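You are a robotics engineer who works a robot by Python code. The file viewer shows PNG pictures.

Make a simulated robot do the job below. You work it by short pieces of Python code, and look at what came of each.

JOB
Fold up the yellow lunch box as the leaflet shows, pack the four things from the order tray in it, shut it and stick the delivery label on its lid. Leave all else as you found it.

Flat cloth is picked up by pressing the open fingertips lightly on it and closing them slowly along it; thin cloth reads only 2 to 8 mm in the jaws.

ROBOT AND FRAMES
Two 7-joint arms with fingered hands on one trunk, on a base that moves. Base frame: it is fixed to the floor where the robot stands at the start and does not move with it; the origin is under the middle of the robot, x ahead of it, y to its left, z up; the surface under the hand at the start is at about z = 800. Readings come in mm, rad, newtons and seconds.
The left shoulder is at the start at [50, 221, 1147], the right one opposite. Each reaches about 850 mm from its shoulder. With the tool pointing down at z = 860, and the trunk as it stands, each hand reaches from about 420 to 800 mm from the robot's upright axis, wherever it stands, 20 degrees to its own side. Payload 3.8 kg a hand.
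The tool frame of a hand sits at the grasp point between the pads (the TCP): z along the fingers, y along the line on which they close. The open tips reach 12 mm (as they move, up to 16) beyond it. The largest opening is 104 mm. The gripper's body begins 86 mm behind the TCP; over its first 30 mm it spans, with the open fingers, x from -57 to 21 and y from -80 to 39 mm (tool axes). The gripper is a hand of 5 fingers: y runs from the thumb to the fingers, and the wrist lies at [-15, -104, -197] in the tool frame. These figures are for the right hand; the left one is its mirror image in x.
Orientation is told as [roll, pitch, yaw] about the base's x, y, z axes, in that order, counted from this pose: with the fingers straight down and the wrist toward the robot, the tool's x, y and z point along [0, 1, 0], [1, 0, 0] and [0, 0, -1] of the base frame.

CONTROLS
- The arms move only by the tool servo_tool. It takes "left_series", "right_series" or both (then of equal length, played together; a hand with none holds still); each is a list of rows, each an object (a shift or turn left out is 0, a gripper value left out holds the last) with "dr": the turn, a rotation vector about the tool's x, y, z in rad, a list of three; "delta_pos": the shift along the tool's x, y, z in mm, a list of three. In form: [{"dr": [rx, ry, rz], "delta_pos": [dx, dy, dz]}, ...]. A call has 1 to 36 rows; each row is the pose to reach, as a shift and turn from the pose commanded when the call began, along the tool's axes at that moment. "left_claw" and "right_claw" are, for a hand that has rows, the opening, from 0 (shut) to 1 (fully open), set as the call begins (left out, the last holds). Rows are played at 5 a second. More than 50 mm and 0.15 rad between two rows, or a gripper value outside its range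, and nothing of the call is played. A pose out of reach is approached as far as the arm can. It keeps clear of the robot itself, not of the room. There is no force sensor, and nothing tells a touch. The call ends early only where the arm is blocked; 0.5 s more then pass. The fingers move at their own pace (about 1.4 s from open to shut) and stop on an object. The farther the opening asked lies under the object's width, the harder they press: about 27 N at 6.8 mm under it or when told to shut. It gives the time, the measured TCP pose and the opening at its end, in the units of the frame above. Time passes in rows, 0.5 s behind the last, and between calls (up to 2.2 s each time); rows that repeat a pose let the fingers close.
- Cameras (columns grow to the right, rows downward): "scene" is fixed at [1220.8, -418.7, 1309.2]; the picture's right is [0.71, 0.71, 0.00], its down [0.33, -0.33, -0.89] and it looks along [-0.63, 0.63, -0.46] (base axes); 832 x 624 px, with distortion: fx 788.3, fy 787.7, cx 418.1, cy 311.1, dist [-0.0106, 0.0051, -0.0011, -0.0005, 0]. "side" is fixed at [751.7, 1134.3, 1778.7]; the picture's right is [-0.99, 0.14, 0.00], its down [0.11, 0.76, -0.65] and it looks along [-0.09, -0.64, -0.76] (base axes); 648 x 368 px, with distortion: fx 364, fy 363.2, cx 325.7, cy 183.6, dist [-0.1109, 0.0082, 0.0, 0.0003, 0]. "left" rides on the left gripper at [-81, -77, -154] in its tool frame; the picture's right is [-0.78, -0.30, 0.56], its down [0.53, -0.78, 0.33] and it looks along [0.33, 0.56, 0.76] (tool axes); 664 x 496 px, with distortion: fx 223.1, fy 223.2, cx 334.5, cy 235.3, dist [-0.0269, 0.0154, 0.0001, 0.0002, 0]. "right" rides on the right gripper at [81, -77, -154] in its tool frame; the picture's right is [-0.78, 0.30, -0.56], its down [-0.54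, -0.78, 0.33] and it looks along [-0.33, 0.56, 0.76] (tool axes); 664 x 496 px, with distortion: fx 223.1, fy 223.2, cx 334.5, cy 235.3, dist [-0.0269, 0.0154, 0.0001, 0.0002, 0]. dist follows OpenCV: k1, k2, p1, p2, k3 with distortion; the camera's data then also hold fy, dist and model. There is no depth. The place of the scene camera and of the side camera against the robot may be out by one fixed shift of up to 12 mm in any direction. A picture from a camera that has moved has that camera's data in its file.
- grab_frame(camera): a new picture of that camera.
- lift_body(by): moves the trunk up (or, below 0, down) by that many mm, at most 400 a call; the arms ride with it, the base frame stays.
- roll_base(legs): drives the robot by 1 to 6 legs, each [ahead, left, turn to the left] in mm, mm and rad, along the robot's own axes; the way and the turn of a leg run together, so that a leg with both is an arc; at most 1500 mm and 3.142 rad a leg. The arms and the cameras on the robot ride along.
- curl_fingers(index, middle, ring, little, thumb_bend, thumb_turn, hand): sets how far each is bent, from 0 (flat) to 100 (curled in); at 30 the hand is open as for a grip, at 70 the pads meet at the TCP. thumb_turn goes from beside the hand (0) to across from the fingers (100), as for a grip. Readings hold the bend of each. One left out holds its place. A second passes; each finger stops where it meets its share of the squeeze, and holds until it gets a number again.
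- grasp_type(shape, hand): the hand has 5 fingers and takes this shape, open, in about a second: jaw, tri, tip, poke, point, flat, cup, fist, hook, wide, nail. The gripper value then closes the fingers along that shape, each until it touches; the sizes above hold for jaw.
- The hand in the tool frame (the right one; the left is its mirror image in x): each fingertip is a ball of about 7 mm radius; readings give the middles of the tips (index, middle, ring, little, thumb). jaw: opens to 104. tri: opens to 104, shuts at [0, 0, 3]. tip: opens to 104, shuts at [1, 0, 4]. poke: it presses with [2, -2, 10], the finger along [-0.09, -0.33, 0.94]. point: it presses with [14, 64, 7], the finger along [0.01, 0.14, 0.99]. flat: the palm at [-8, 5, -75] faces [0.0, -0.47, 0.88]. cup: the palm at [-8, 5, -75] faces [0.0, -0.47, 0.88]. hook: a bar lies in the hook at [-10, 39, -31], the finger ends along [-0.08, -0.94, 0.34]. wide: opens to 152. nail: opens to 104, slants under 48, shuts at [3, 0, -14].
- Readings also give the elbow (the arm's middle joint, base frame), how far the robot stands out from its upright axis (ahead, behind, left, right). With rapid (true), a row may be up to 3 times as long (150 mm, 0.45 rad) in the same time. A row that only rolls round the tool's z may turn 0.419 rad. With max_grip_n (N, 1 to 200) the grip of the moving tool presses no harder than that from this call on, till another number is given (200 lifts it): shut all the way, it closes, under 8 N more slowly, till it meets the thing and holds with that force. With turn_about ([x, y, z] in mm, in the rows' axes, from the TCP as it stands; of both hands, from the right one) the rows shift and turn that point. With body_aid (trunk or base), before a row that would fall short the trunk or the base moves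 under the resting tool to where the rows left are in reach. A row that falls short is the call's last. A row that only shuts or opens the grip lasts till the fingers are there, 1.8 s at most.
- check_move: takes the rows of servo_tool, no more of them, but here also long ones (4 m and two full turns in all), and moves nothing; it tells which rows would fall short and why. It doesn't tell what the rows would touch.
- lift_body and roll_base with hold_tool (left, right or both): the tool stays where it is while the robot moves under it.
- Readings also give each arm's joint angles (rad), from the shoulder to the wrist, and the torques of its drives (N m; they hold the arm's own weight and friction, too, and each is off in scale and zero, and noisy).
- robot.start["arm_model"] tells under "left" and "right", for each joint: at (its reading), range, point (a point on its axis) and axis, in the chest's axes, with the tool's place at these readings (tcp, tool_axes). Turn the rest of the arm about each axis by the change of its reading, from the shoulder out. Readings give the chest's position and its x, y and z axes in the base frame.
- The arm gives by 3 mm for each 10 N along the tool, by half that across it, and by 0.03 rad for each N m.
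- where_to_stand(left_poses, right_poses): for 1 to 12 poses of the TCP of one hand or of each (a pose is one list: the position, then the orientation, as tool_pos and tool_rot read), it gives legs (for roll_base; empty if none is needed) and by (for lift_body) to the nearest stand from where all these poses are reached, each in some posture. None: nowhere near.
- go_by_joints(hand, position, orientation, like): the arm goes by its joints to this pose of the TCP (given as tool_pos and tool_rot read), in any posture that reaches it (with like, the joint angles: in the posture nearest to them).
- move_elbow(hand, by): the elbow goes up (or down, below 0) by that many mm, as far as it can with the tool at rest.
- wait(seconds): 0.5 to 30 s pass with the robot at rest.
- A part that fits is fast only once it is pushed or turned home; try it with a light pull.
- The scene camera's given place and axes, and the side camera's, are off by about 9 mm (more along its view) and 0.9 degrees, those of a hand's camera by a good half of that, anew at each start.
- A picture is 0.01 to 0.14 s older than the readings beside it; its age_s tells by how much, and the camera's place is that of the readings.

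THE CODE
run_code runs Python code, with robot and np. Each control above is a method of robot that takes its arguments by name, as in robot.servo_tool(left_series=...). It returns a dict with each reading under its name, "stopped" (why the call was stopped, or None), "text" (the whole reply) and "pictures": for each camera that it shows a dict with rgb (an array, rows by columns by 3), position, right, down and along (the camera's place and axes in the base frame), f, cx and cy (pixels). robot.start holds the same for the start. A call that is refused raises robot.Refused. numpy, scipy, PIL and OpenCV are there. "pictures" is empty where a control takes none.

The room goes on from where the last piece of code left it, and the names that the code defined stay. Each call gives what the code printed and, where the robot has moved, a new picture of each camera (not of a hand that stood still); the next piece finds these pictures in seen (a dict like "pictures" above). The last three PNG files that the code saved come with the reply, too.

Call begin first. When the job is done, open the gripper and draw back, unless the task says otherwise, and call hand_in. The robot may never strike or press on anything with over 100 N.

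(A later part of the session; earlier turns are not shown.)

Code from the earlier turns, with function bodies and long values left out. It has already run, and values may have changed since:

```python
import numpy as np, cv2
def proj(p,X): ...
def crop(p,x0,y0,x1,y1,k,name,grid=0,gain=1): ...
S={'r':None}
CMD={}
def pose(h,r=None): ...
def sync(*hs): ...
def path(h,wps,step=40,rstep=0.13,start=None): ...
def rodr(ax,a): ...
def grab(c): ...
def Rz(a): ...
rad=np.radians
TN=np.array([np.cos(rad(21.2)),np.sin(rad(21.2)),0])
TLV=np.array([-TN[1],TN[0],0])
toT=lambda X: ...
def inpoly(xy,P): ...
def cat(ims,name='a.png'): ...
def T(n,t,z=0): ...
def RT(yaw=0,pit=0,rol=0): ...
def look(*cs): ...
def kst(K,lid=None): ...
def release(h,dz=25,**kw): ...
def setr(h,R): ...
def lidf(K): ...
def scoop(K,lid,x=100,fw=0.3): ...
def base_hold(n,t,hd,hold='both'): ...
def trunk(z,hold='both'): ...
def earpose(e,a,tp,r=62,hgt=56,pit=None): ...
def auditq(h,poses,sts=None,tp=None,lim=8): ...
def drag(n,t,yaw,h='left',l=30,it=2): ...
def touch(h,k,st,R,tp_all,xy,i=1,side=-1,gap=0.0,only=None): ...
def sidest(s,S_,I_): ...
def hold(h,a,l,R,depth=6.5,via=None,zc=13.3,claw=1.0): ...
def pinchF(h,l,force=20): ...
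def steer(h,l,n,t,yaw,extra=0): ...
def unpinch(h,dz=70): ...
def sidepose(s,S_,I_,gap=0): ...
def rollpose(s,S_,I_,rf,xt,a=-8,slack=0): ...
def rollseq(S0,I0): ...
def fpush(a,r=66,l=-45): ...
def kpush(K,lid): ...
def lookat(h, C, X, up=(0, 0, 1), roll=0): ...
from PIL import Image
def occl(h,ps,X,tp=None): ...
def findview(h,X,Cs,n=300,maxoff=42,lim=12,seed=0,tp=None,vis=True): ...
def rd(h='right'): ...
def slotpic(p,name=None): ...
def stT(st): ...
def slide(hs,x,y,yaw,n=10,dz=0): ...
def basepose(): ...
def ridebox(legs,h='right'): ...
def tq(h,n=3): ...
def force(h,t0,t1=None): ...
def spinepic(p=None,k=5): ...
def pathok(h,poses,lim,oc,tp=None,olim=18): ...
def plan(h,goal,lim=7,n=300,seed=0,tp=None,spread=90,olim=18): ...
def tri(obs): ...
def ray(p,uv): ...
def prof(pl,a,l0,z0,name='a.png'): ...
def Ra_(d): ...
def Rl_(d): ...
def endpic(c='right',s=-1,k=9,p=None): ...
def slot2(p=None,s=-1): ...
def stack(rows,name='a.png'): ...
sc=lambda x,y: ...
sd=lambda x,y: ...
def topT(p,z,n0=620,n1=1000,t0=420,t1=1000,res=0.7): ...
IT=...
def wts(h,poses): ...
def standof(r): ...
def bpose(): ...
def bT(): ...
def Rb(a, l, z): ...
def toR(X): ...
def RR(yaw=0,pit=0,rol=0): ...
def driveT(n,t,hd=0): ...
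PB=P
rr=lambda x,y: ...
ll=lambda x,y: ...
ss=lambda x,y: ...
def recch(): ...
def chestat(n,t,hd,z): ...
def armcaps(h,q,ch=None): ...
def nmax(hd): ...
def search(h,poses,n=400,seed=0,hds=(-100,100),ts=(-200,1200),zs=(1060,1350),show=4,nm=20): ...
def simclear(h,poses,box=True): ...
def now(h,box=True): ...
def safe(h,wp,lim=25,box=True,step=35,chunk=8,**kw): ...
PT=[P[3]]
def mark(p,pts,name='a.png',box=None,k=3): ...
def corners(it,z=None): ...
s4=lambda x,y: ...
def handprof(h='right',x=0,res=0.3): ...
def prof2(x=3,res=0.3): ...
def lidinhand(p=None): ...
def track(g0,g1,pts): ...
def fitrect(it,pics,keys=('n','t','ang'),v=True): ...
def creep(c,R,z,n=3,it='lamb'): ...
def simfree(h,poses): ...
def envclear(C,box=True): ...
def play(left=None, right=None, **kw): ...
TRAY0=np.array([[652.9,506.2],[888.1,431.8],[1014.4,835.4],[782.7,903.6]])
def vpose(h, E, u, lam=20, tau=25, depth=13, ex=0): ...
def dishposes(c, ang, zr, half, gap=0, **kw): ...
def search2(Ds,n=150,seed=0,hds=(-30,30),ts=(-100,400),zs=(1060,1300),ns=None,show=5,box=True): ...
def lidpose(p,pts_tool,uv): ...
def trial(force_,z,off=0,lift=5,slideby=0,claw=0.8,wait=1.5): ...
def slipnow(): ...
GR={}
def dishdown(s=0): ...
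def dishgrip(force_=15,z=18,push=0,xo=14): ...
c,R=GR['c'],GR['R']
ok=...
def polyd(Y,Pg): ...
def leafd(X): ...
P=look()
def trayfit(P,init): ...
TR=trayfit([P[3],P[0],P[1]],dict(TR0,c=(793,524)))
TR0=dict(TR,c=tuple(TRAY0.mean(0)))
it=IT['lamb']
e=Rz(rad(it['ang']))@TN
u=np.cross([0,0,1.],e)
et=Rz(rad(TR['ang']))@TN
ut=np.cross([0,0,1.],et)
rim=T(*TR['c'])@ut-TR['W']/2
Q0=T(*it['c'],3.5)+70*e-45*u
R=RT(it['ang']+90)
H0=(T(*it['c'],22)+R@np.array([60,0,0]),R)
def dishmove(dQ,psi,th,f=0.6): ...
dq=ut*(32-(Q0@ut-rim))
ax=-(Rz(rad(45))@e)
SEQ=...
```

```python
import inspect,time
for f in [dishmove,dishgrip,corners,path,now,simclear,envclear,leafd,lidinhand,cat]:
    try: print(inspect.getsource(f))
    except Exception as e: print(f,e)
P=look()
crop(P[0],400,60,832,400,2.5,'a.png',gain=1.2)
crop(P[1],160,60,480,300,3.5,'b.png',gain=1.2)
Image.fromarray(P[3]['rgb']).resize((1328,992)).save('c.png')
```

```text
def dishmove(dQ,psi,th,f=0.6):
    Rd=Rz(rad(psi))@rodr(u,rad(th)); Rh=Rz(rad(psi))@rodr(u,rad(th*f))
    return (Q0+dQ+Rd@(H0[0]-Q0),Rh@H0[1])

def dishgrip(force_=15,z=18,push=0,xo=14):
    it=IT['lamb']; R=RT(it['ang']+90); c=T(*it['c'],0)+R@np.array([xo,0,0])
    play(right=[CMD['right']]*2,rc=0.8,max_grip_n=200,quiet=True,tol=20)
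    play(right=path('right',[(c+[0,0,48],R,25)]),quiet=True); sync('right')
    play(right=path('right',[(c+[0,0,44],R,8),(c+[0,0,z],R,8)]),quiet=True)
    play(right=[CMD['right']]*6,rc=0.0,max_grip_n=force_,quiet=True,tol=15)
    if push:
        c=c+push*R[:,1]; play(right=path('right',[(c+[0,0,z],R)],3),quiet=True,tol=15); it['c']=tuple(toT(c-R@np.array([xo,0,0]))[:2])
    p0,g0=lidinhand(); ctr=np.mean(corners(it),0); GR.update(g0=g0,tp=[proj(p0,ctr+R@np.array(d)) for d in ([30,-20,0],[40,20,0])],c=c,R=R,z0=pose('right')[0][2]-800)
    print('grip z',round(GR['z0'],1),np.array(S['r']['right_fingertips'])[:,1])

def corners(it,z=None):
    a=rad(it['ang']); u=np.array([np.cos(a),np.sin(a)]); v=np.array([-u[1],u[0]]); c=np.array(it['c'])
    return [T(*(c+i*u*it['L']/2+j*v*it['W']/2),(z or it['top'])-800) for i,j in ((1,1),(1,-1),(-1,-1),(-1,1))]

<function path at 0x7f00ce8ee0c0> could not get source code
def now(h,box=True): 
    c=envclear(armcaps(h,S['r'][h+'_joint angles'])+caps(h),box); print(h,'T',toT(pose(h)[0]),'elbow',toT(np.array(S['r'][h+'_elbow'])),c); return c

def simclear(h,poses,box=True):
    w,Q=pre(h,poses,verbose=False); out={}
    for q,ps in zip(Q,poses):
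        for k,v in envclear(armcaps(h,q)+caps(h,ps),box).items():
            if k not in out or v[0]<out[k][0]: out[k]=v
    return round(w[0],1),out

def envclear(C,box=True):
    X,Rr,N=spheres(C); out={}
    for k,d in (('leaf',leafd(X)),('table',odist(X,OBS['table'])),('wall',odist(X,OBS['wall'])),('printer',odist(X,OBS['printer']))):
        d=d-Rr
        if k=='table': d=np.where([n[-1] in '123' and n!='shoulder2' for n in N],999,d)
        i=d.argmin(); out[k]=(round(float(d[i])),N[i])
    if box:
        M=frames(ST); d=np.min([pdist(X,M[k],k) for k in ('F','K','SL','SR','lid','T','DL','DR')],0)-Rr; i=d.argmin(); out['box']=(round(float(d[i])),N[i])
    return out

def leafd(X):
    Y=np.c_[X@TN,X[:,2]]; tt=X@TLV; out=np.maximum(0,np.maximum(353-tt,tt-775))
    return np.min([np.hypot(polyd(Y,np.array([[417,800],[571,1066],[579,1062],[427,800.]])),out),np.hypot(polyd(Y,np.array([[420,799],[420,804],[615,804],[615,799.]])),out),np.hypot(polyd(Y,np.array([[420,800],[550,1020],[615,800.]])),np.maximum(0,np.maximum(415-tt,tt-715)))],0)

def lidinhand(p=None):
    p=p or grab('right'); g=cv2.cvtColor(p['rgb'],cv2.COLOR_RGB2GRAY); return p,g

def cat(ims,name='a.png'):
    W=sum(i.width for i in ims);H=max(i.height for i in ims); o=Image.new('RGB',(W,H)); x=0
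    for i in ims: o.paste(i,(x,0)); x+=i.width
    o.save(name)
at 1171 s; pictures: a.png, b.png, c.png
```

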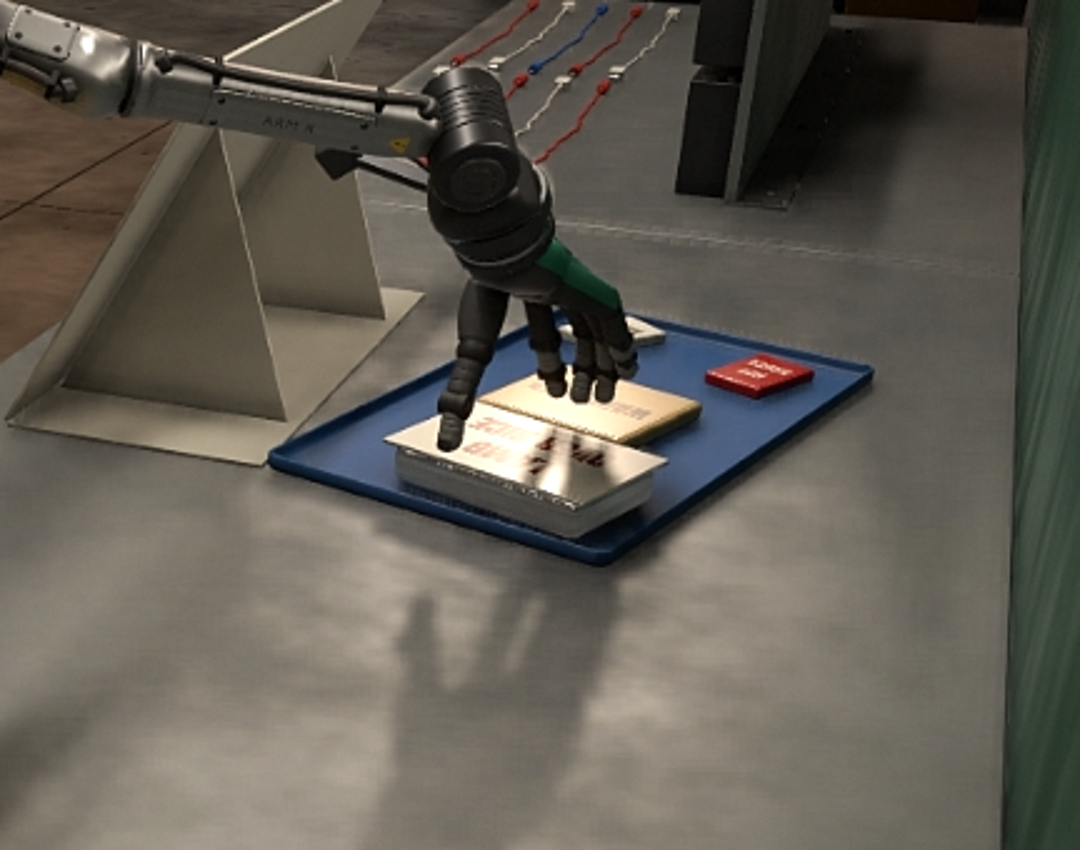

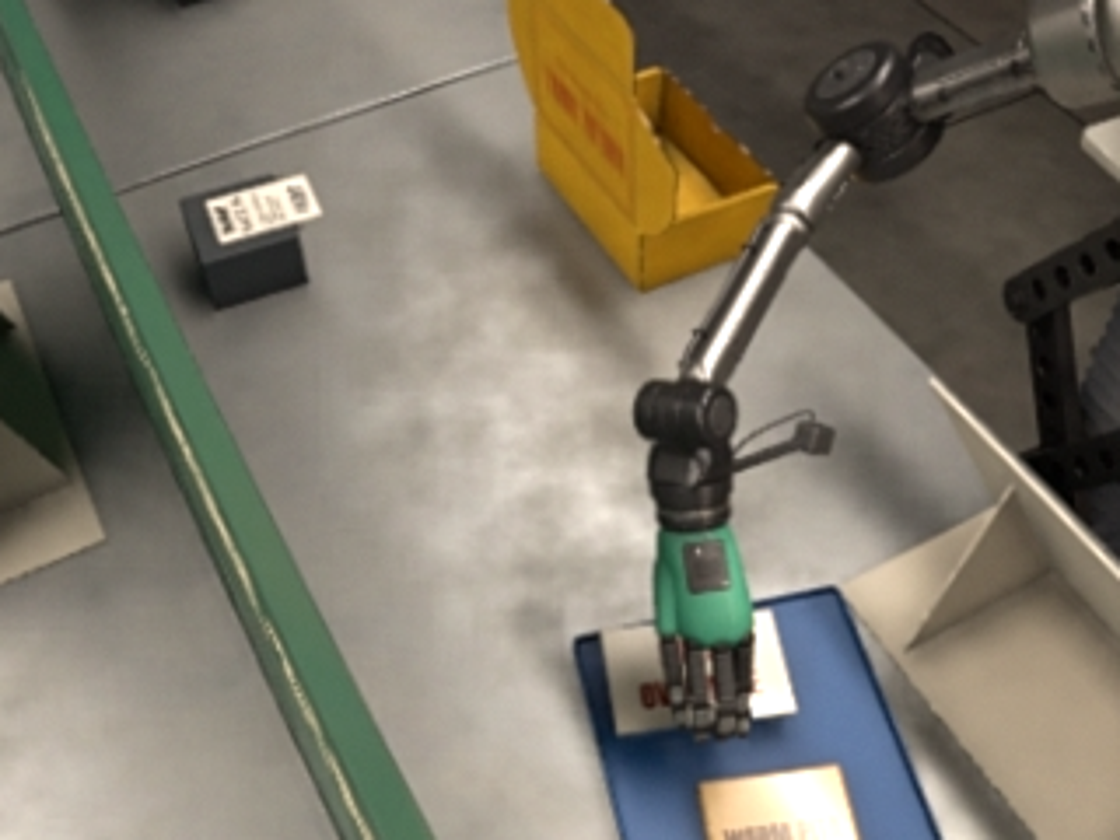

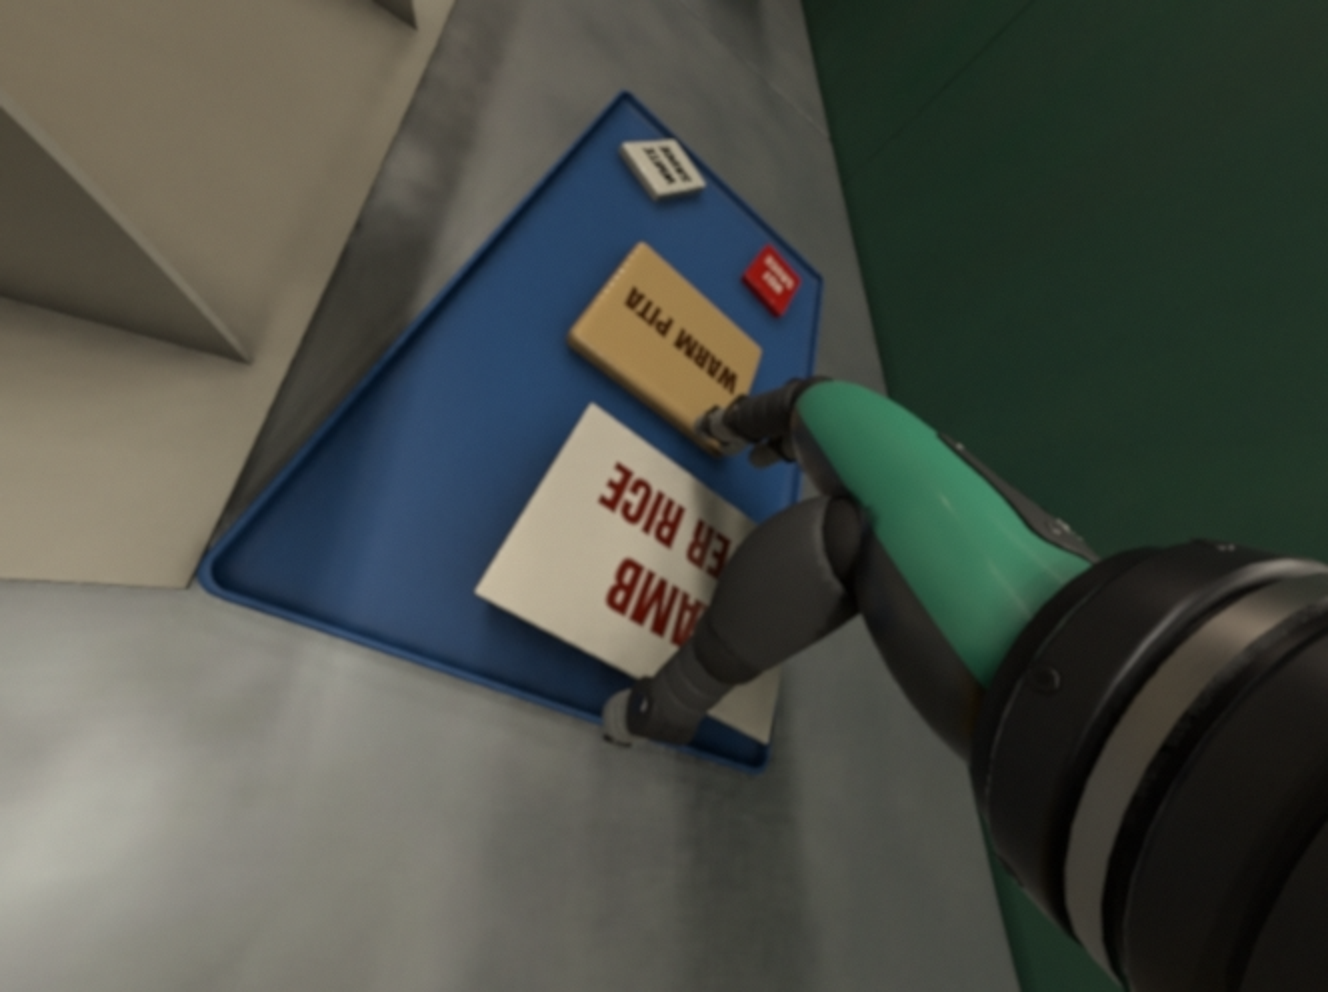

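```python
print(pose('right'),CMD['right'],toT(H0[0]))
print(np.array(S['r']['right_fingertips']))
safe('right',[(H0[0]+[0,0,30],H0[1])],lim=15)
p=grab('right'); fitrect(IT['lamb'],[p,grab('scene')])
play(right=path('right',[(H0[0]+[0,0,22],H0[1],8),(H0[0],H0[1],6)]),quiet=True)
print(pose('right')[0]-H0[0]); print(np.array(S['r']['right_fingertips']))
P=look()
cat([crop(P[0],500,150,760,320,4,None,gain=1.2),crop(P[3],200,150,460,400,3,None,gain=1.2)])
```

```text
(array([576.8, 634.3, 851.9]), array([[-1., -0., -0.],
       [-0.,  1., -0.],
       [ 0., -0., -1.]])) (array([577.4, 634. , 852. ]), array([[-1., -0.,  0.],
       [-0.,  1.,  0.],
       [ 0.,  0., -1.]])) [722.9 397.6 822. ]
[[  5.9  66.3  -0.8]
 [-11.6  66.2  -1. ]
 [-27.7  68.   -4.8]
 [-43.8  66.5 -24.8]
 [ -0.3 -69.   -3.4]]
right T [723.5 398.6 852.9] elbow [ 434.4  117.5 1128. ] {'leaf': (25, 'cam'), 'table': (115, 'palm'), 'wall': (272, 'little3'), 'printer': (552, 'wristj'), 'box': (148, 'elbow')}
{'c': (777.9, 374.9), 'ang': -21.4, 'L': 149.4, 'W': 100.2, 'top': 833.0} score 45.5
[-1.2  0.7  0.1]
[[  6.1  66.3  -1.7]
 [-11.6  66.2  -1. ]
 [-27.7  68.   -4.8]
 [-43.8  66.5 -24.8]
 [ -0.3 -69.   -3.4]]
at 1173 s; pictures: scene, right, side, a.png
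```

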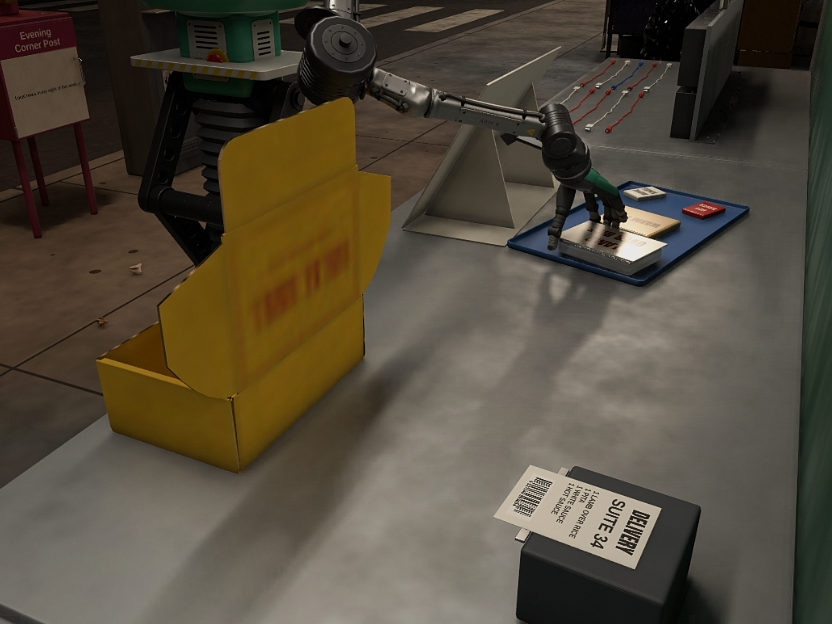

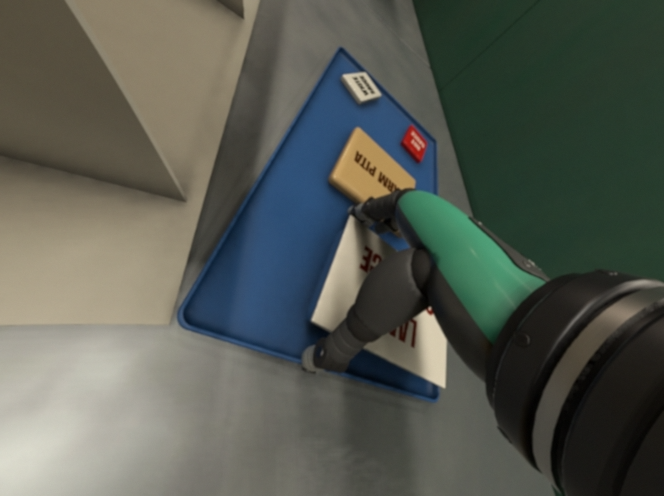

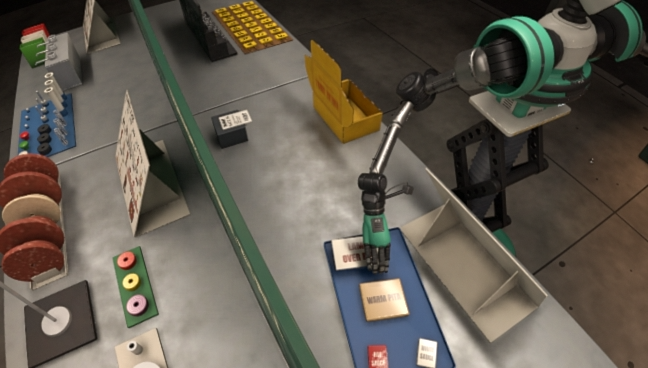

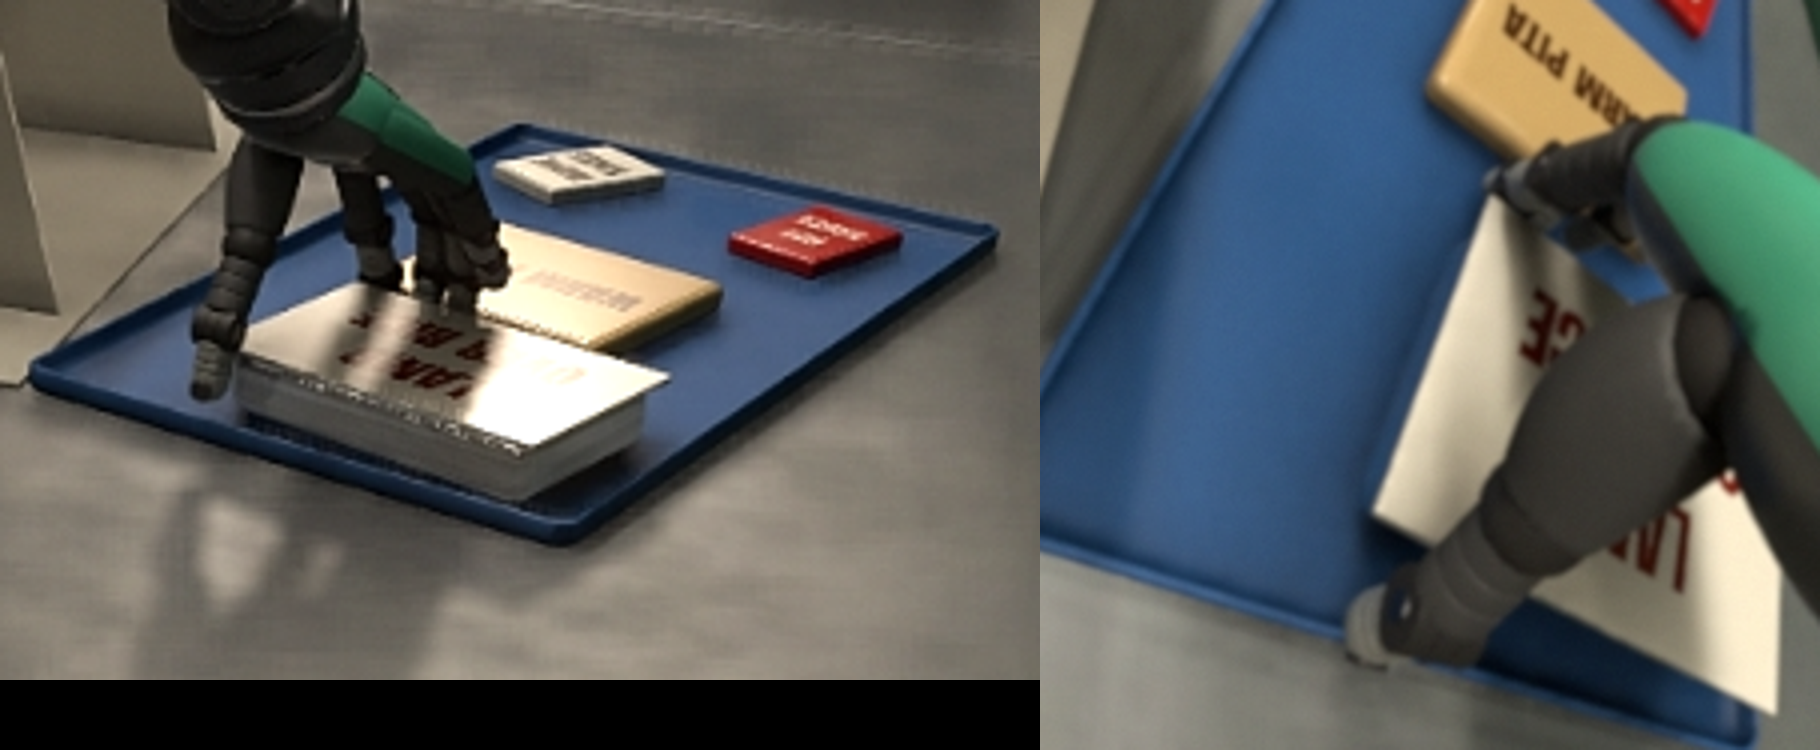

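```python
play(right=[CMD['right']]*7,rc=0.0,max_grip_n=15,quiet=True,tol=15)
print(np.array(S['r']['right_fingertips']))
P0=look()
play(right=path('right',SEQ[:2],3),quiet=True,tol=15)
print(pose('right')[0]-CMD['right'][0]); print(np.array(S['r']['right_fingertips']))
P=look()
cat([crop(P0[0],500,150,760,320,3.5,None,gain=1.2),crop(P[0],500,150,760,320,3.5,None,gain=1.2)],'a.png')
cat([crop(P0[3],200,150,460,400,3,None,gain=1.2),crop(P[3],200,150,460,400,3,None,gain=1.2)],'b.png')
```

```text
[[  5.9  54.4   5. ]
 [-11.   45.8   4.5]
 [-27.5  47.    0.2]
 [-42.   47.  -13.9]
 [  1.4 -62.8   0.4]]
[-1.8  0.3 -0.7]
[[  6.2  52.6   4. ]
 [-10.2  47.    3.2]
 [-27.7  49.7   0.6]
 [-42.1  45.2 -13.8]
 [ -1.3 -59.7   1.4]]
at 1177 s; pictures: scene, right, side, a.png, b.png
```

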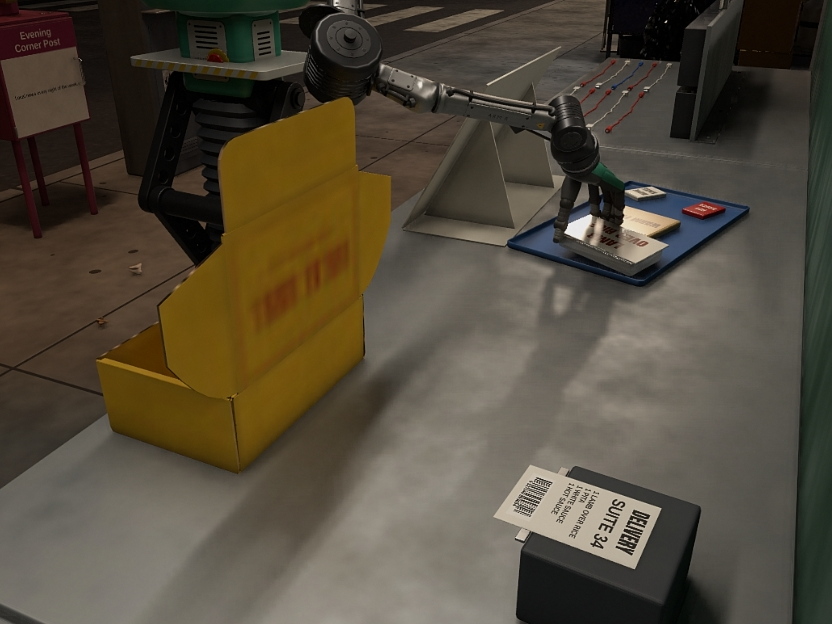

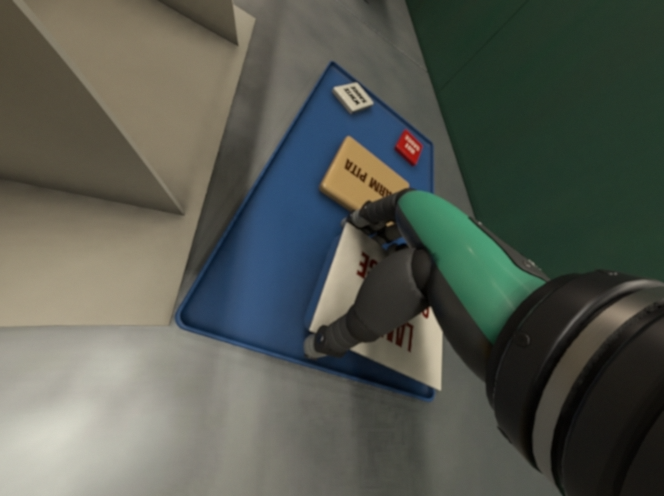

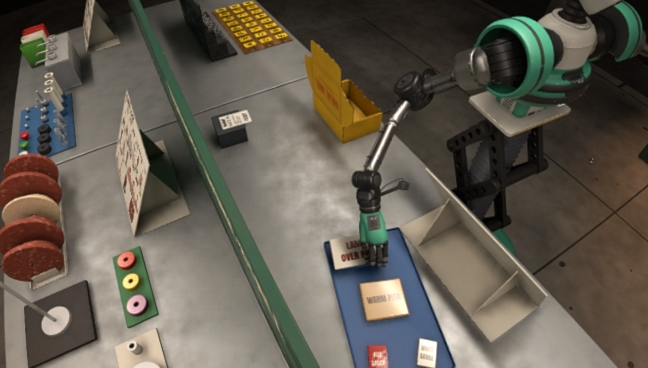

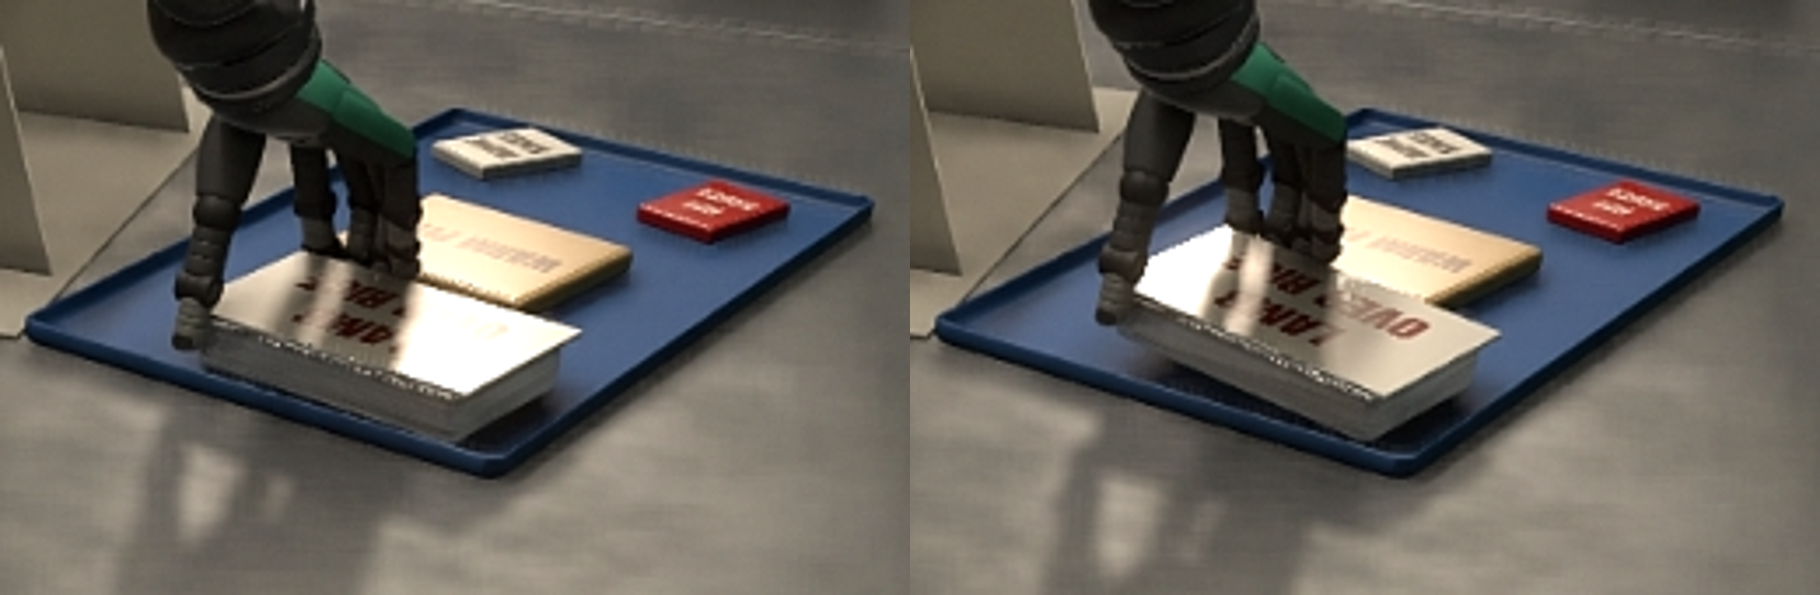

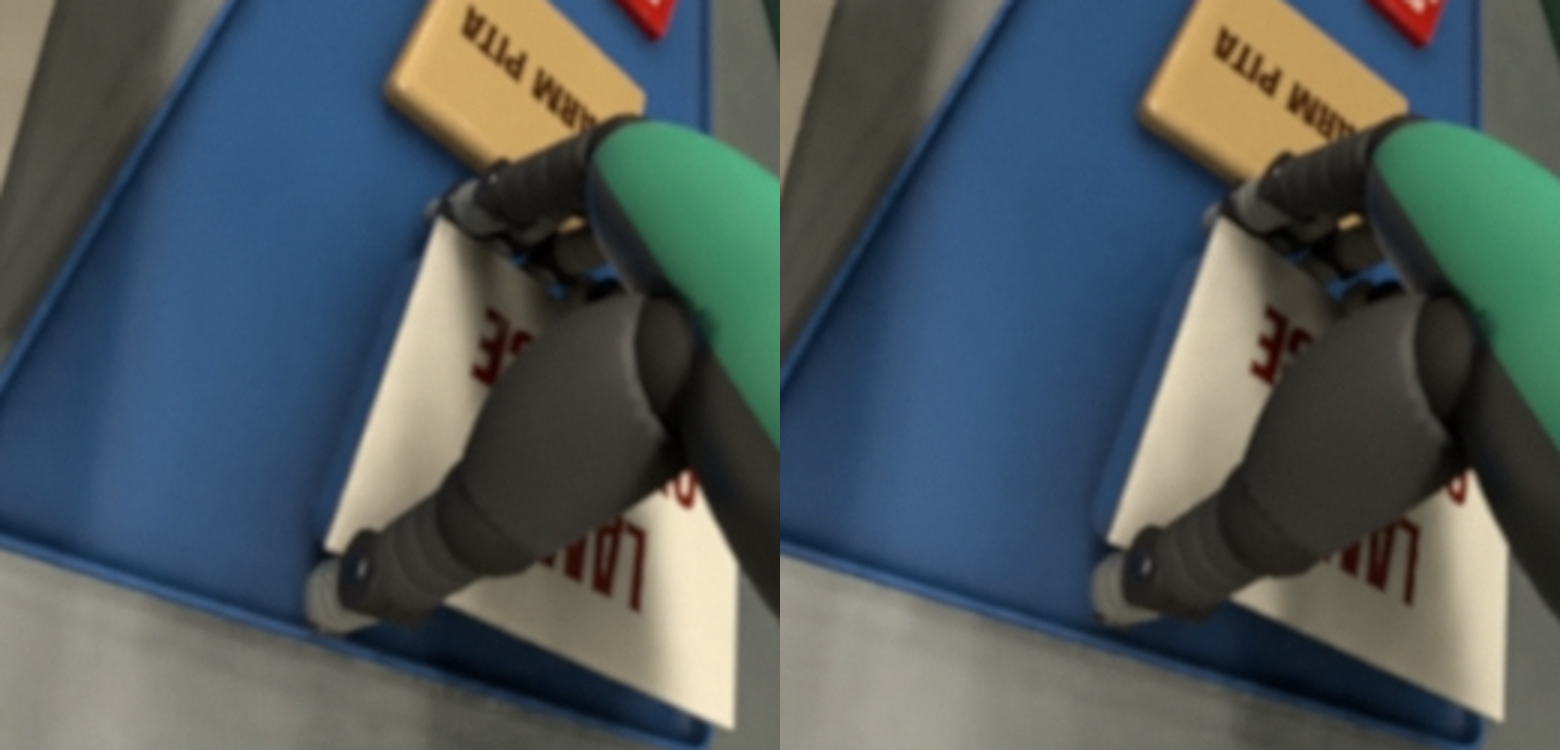

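```python
def show2(P0,P,b0=(470,150,760,340),b3=(200,150,460,400)):
    cat([crop(P0[0],*b0,3.2,None,gain=1.2),crop(P[0],*b0,3.2,None,gain=1.2)],'a.png')
    cat([crop(P0[3],*b3,3,None,gain=1.2),crop(P[3],*b3,3,None,gain=1.2)],'b.png')
play(right=path('right',SEQ[2:3],4),quiet=True,tol=15)
print(pose('right')[0]-CMD['right'][0]); print(np.array(S['r']['right_fingertips']))
P0=look()
play(right=path('right',SEQ[3:4],5),quiet=True,tol=15)
print(pose('right')[0]-CMD['right'][0]); print(np.array(S['r']['right_fingertips']))
P=look(); show2(P0,P); now('right')
```

```text
[-1.9 -0.6 -0.6]
[[  5.6  54.5   3.8]
 [-10.5  47.3   4.9]
 [-28.   49.5   0.2]
 [-43.3  46.1 -14.1]
 [ -1.3 -59.7   1.4]]
[-0.8  0.2  0.6]
[[  5.6  54.5   3.8]
 [-10.5  47.3   4.9]
 [-28.   49.5   0.2]
 [-43.3  46.1 -14.1]
 [ -1.3 -59.7   1.4]]
right T [714.  381.1 851.4] elbow [ 461.9  127.9 1134. ] {'leaf': (62, 'cam'), 'table': (113, 'palm'), 'wall': (261, 'wristj'), 'printer': (516, 'wristj'), 'box': (139, 'elbow')}
at 1181 s; pictures: scene, right, side, a.png, b.png
```

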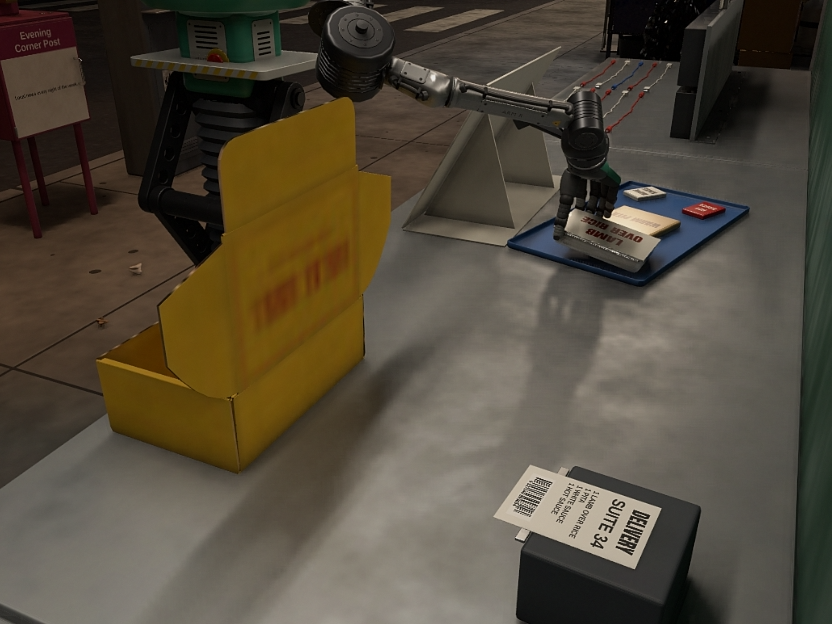

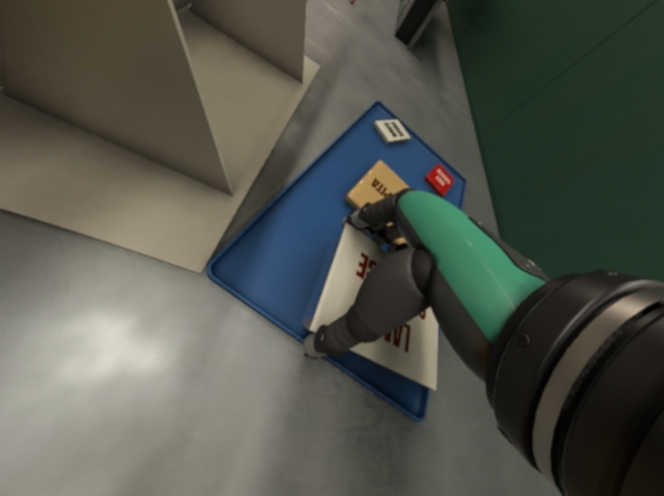

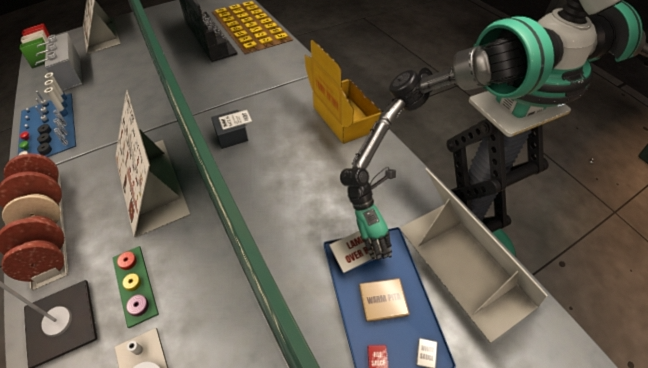

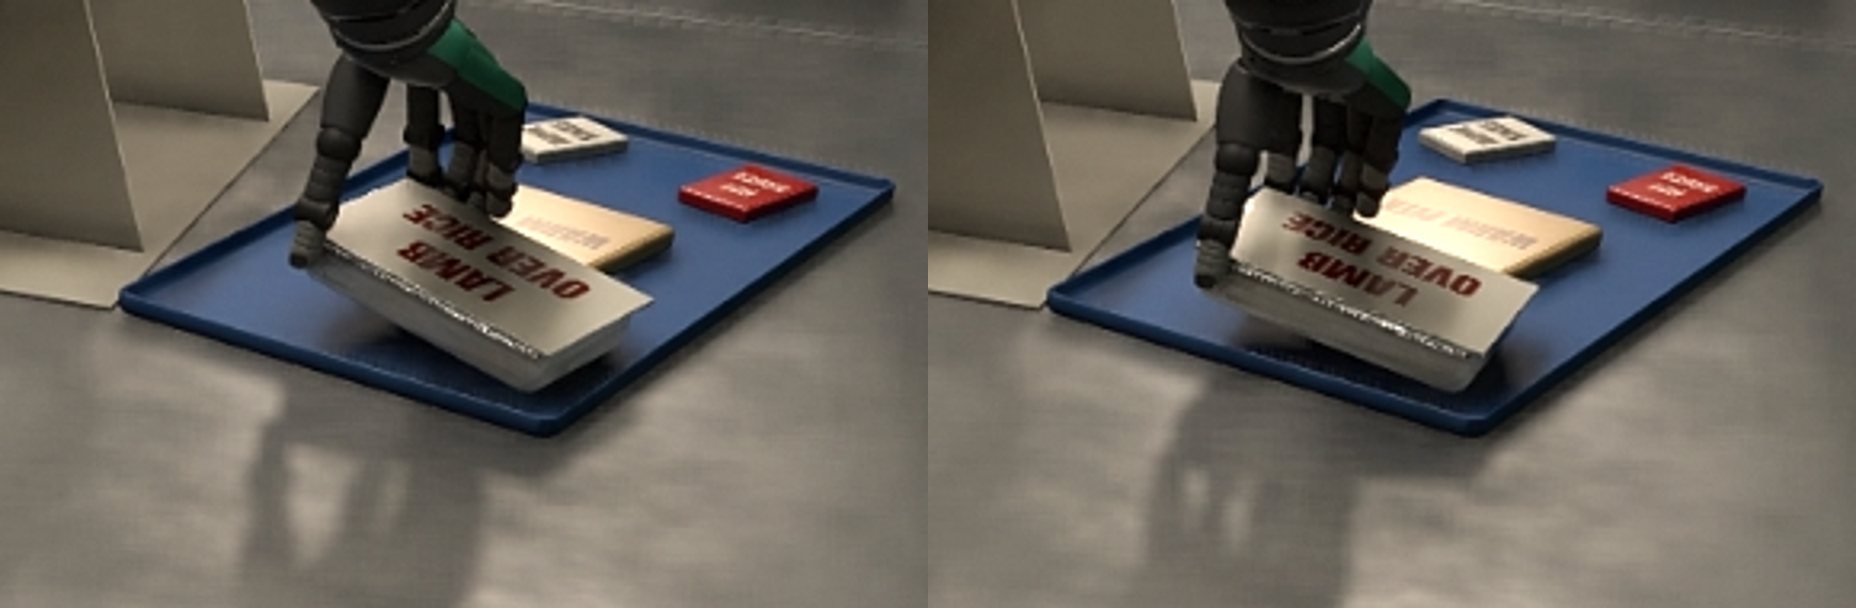

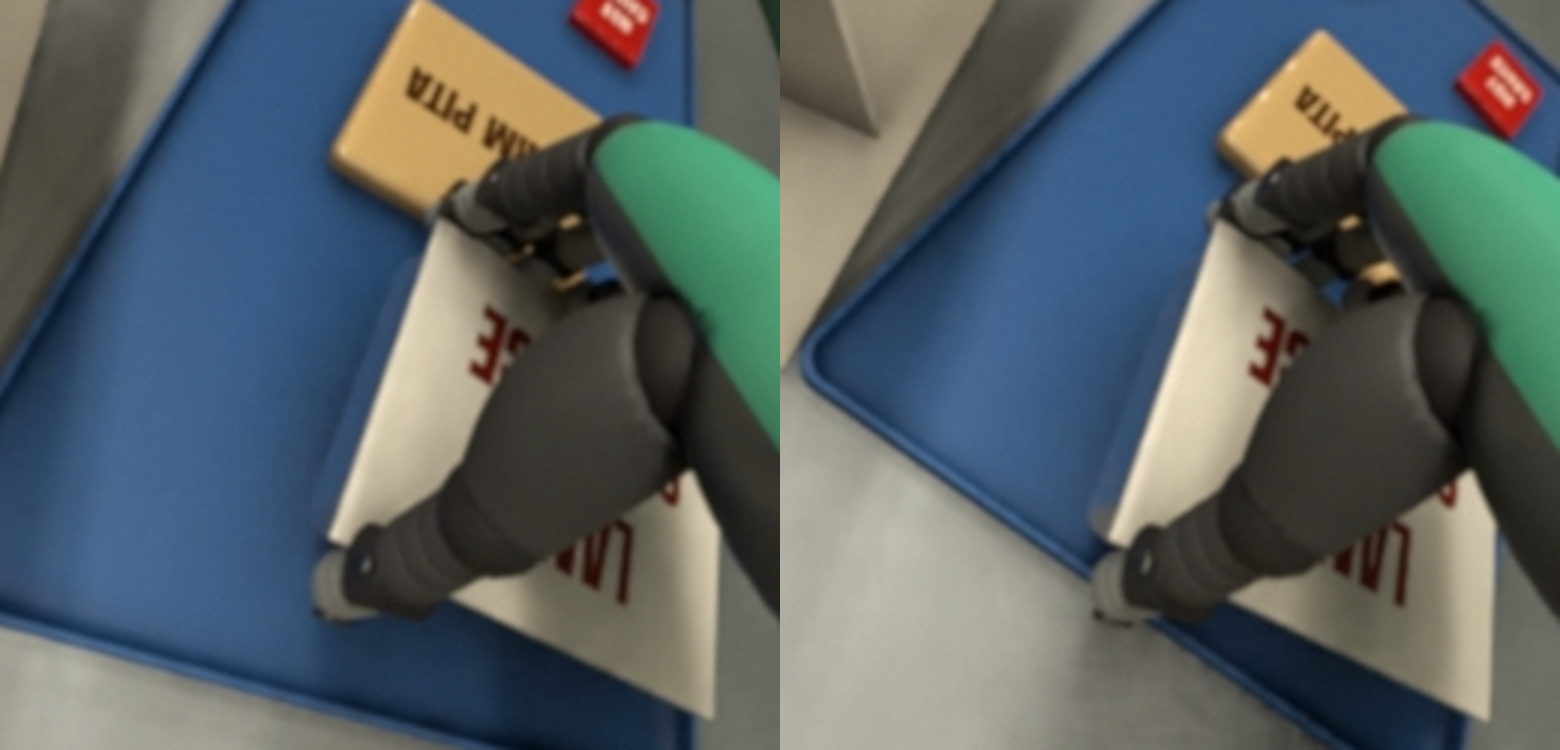

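```python
play(right=path('right',SEQ[4:6],6),quiet=True,tol=15)
print(pose('right')[0]-CMD['right'][0]); print(np.array(S['r']['right_fingertips']))
P0=look()
play(right=path('right',SEQ[6:7],5),quiet=True,tol=15)
print(pose('right')[0]-CMD['right'][0]); print(np.array(S['r']['right_fingertips']))
P=look(); show2(P0,P); now('right')
```

```text
[ 0.2 -0.   0.5]
[[  5.8  53.6   3.9]
 [-10.5  47.3   4.9]
 [-27.   50.6   1.6]
 [-43.3  46.1 -14.1]
 [ -0.6 -59.7   1.2]]
[0.5 0.5 1.7]
[[  5.6  52.1   5.4]
 [-11.4  45.8   4. ]
 [-27.   48.4   1.4]
 [-43.3  46.1 -14.1]
 [ -1.2 -62.5   0.5]]
right T [673.9 302.9 852.5] elbow [ 458.5  123.5 1140.4] {'leaf': (47, 'index3'), 'table': (114, 'palm'), 'wall': (253, 'wristj'), 'printer': (472, 'wristj'), 'box': (140, 'fore')}
at 1185 s; pictures: scene, right, side, a.png, b.png
```

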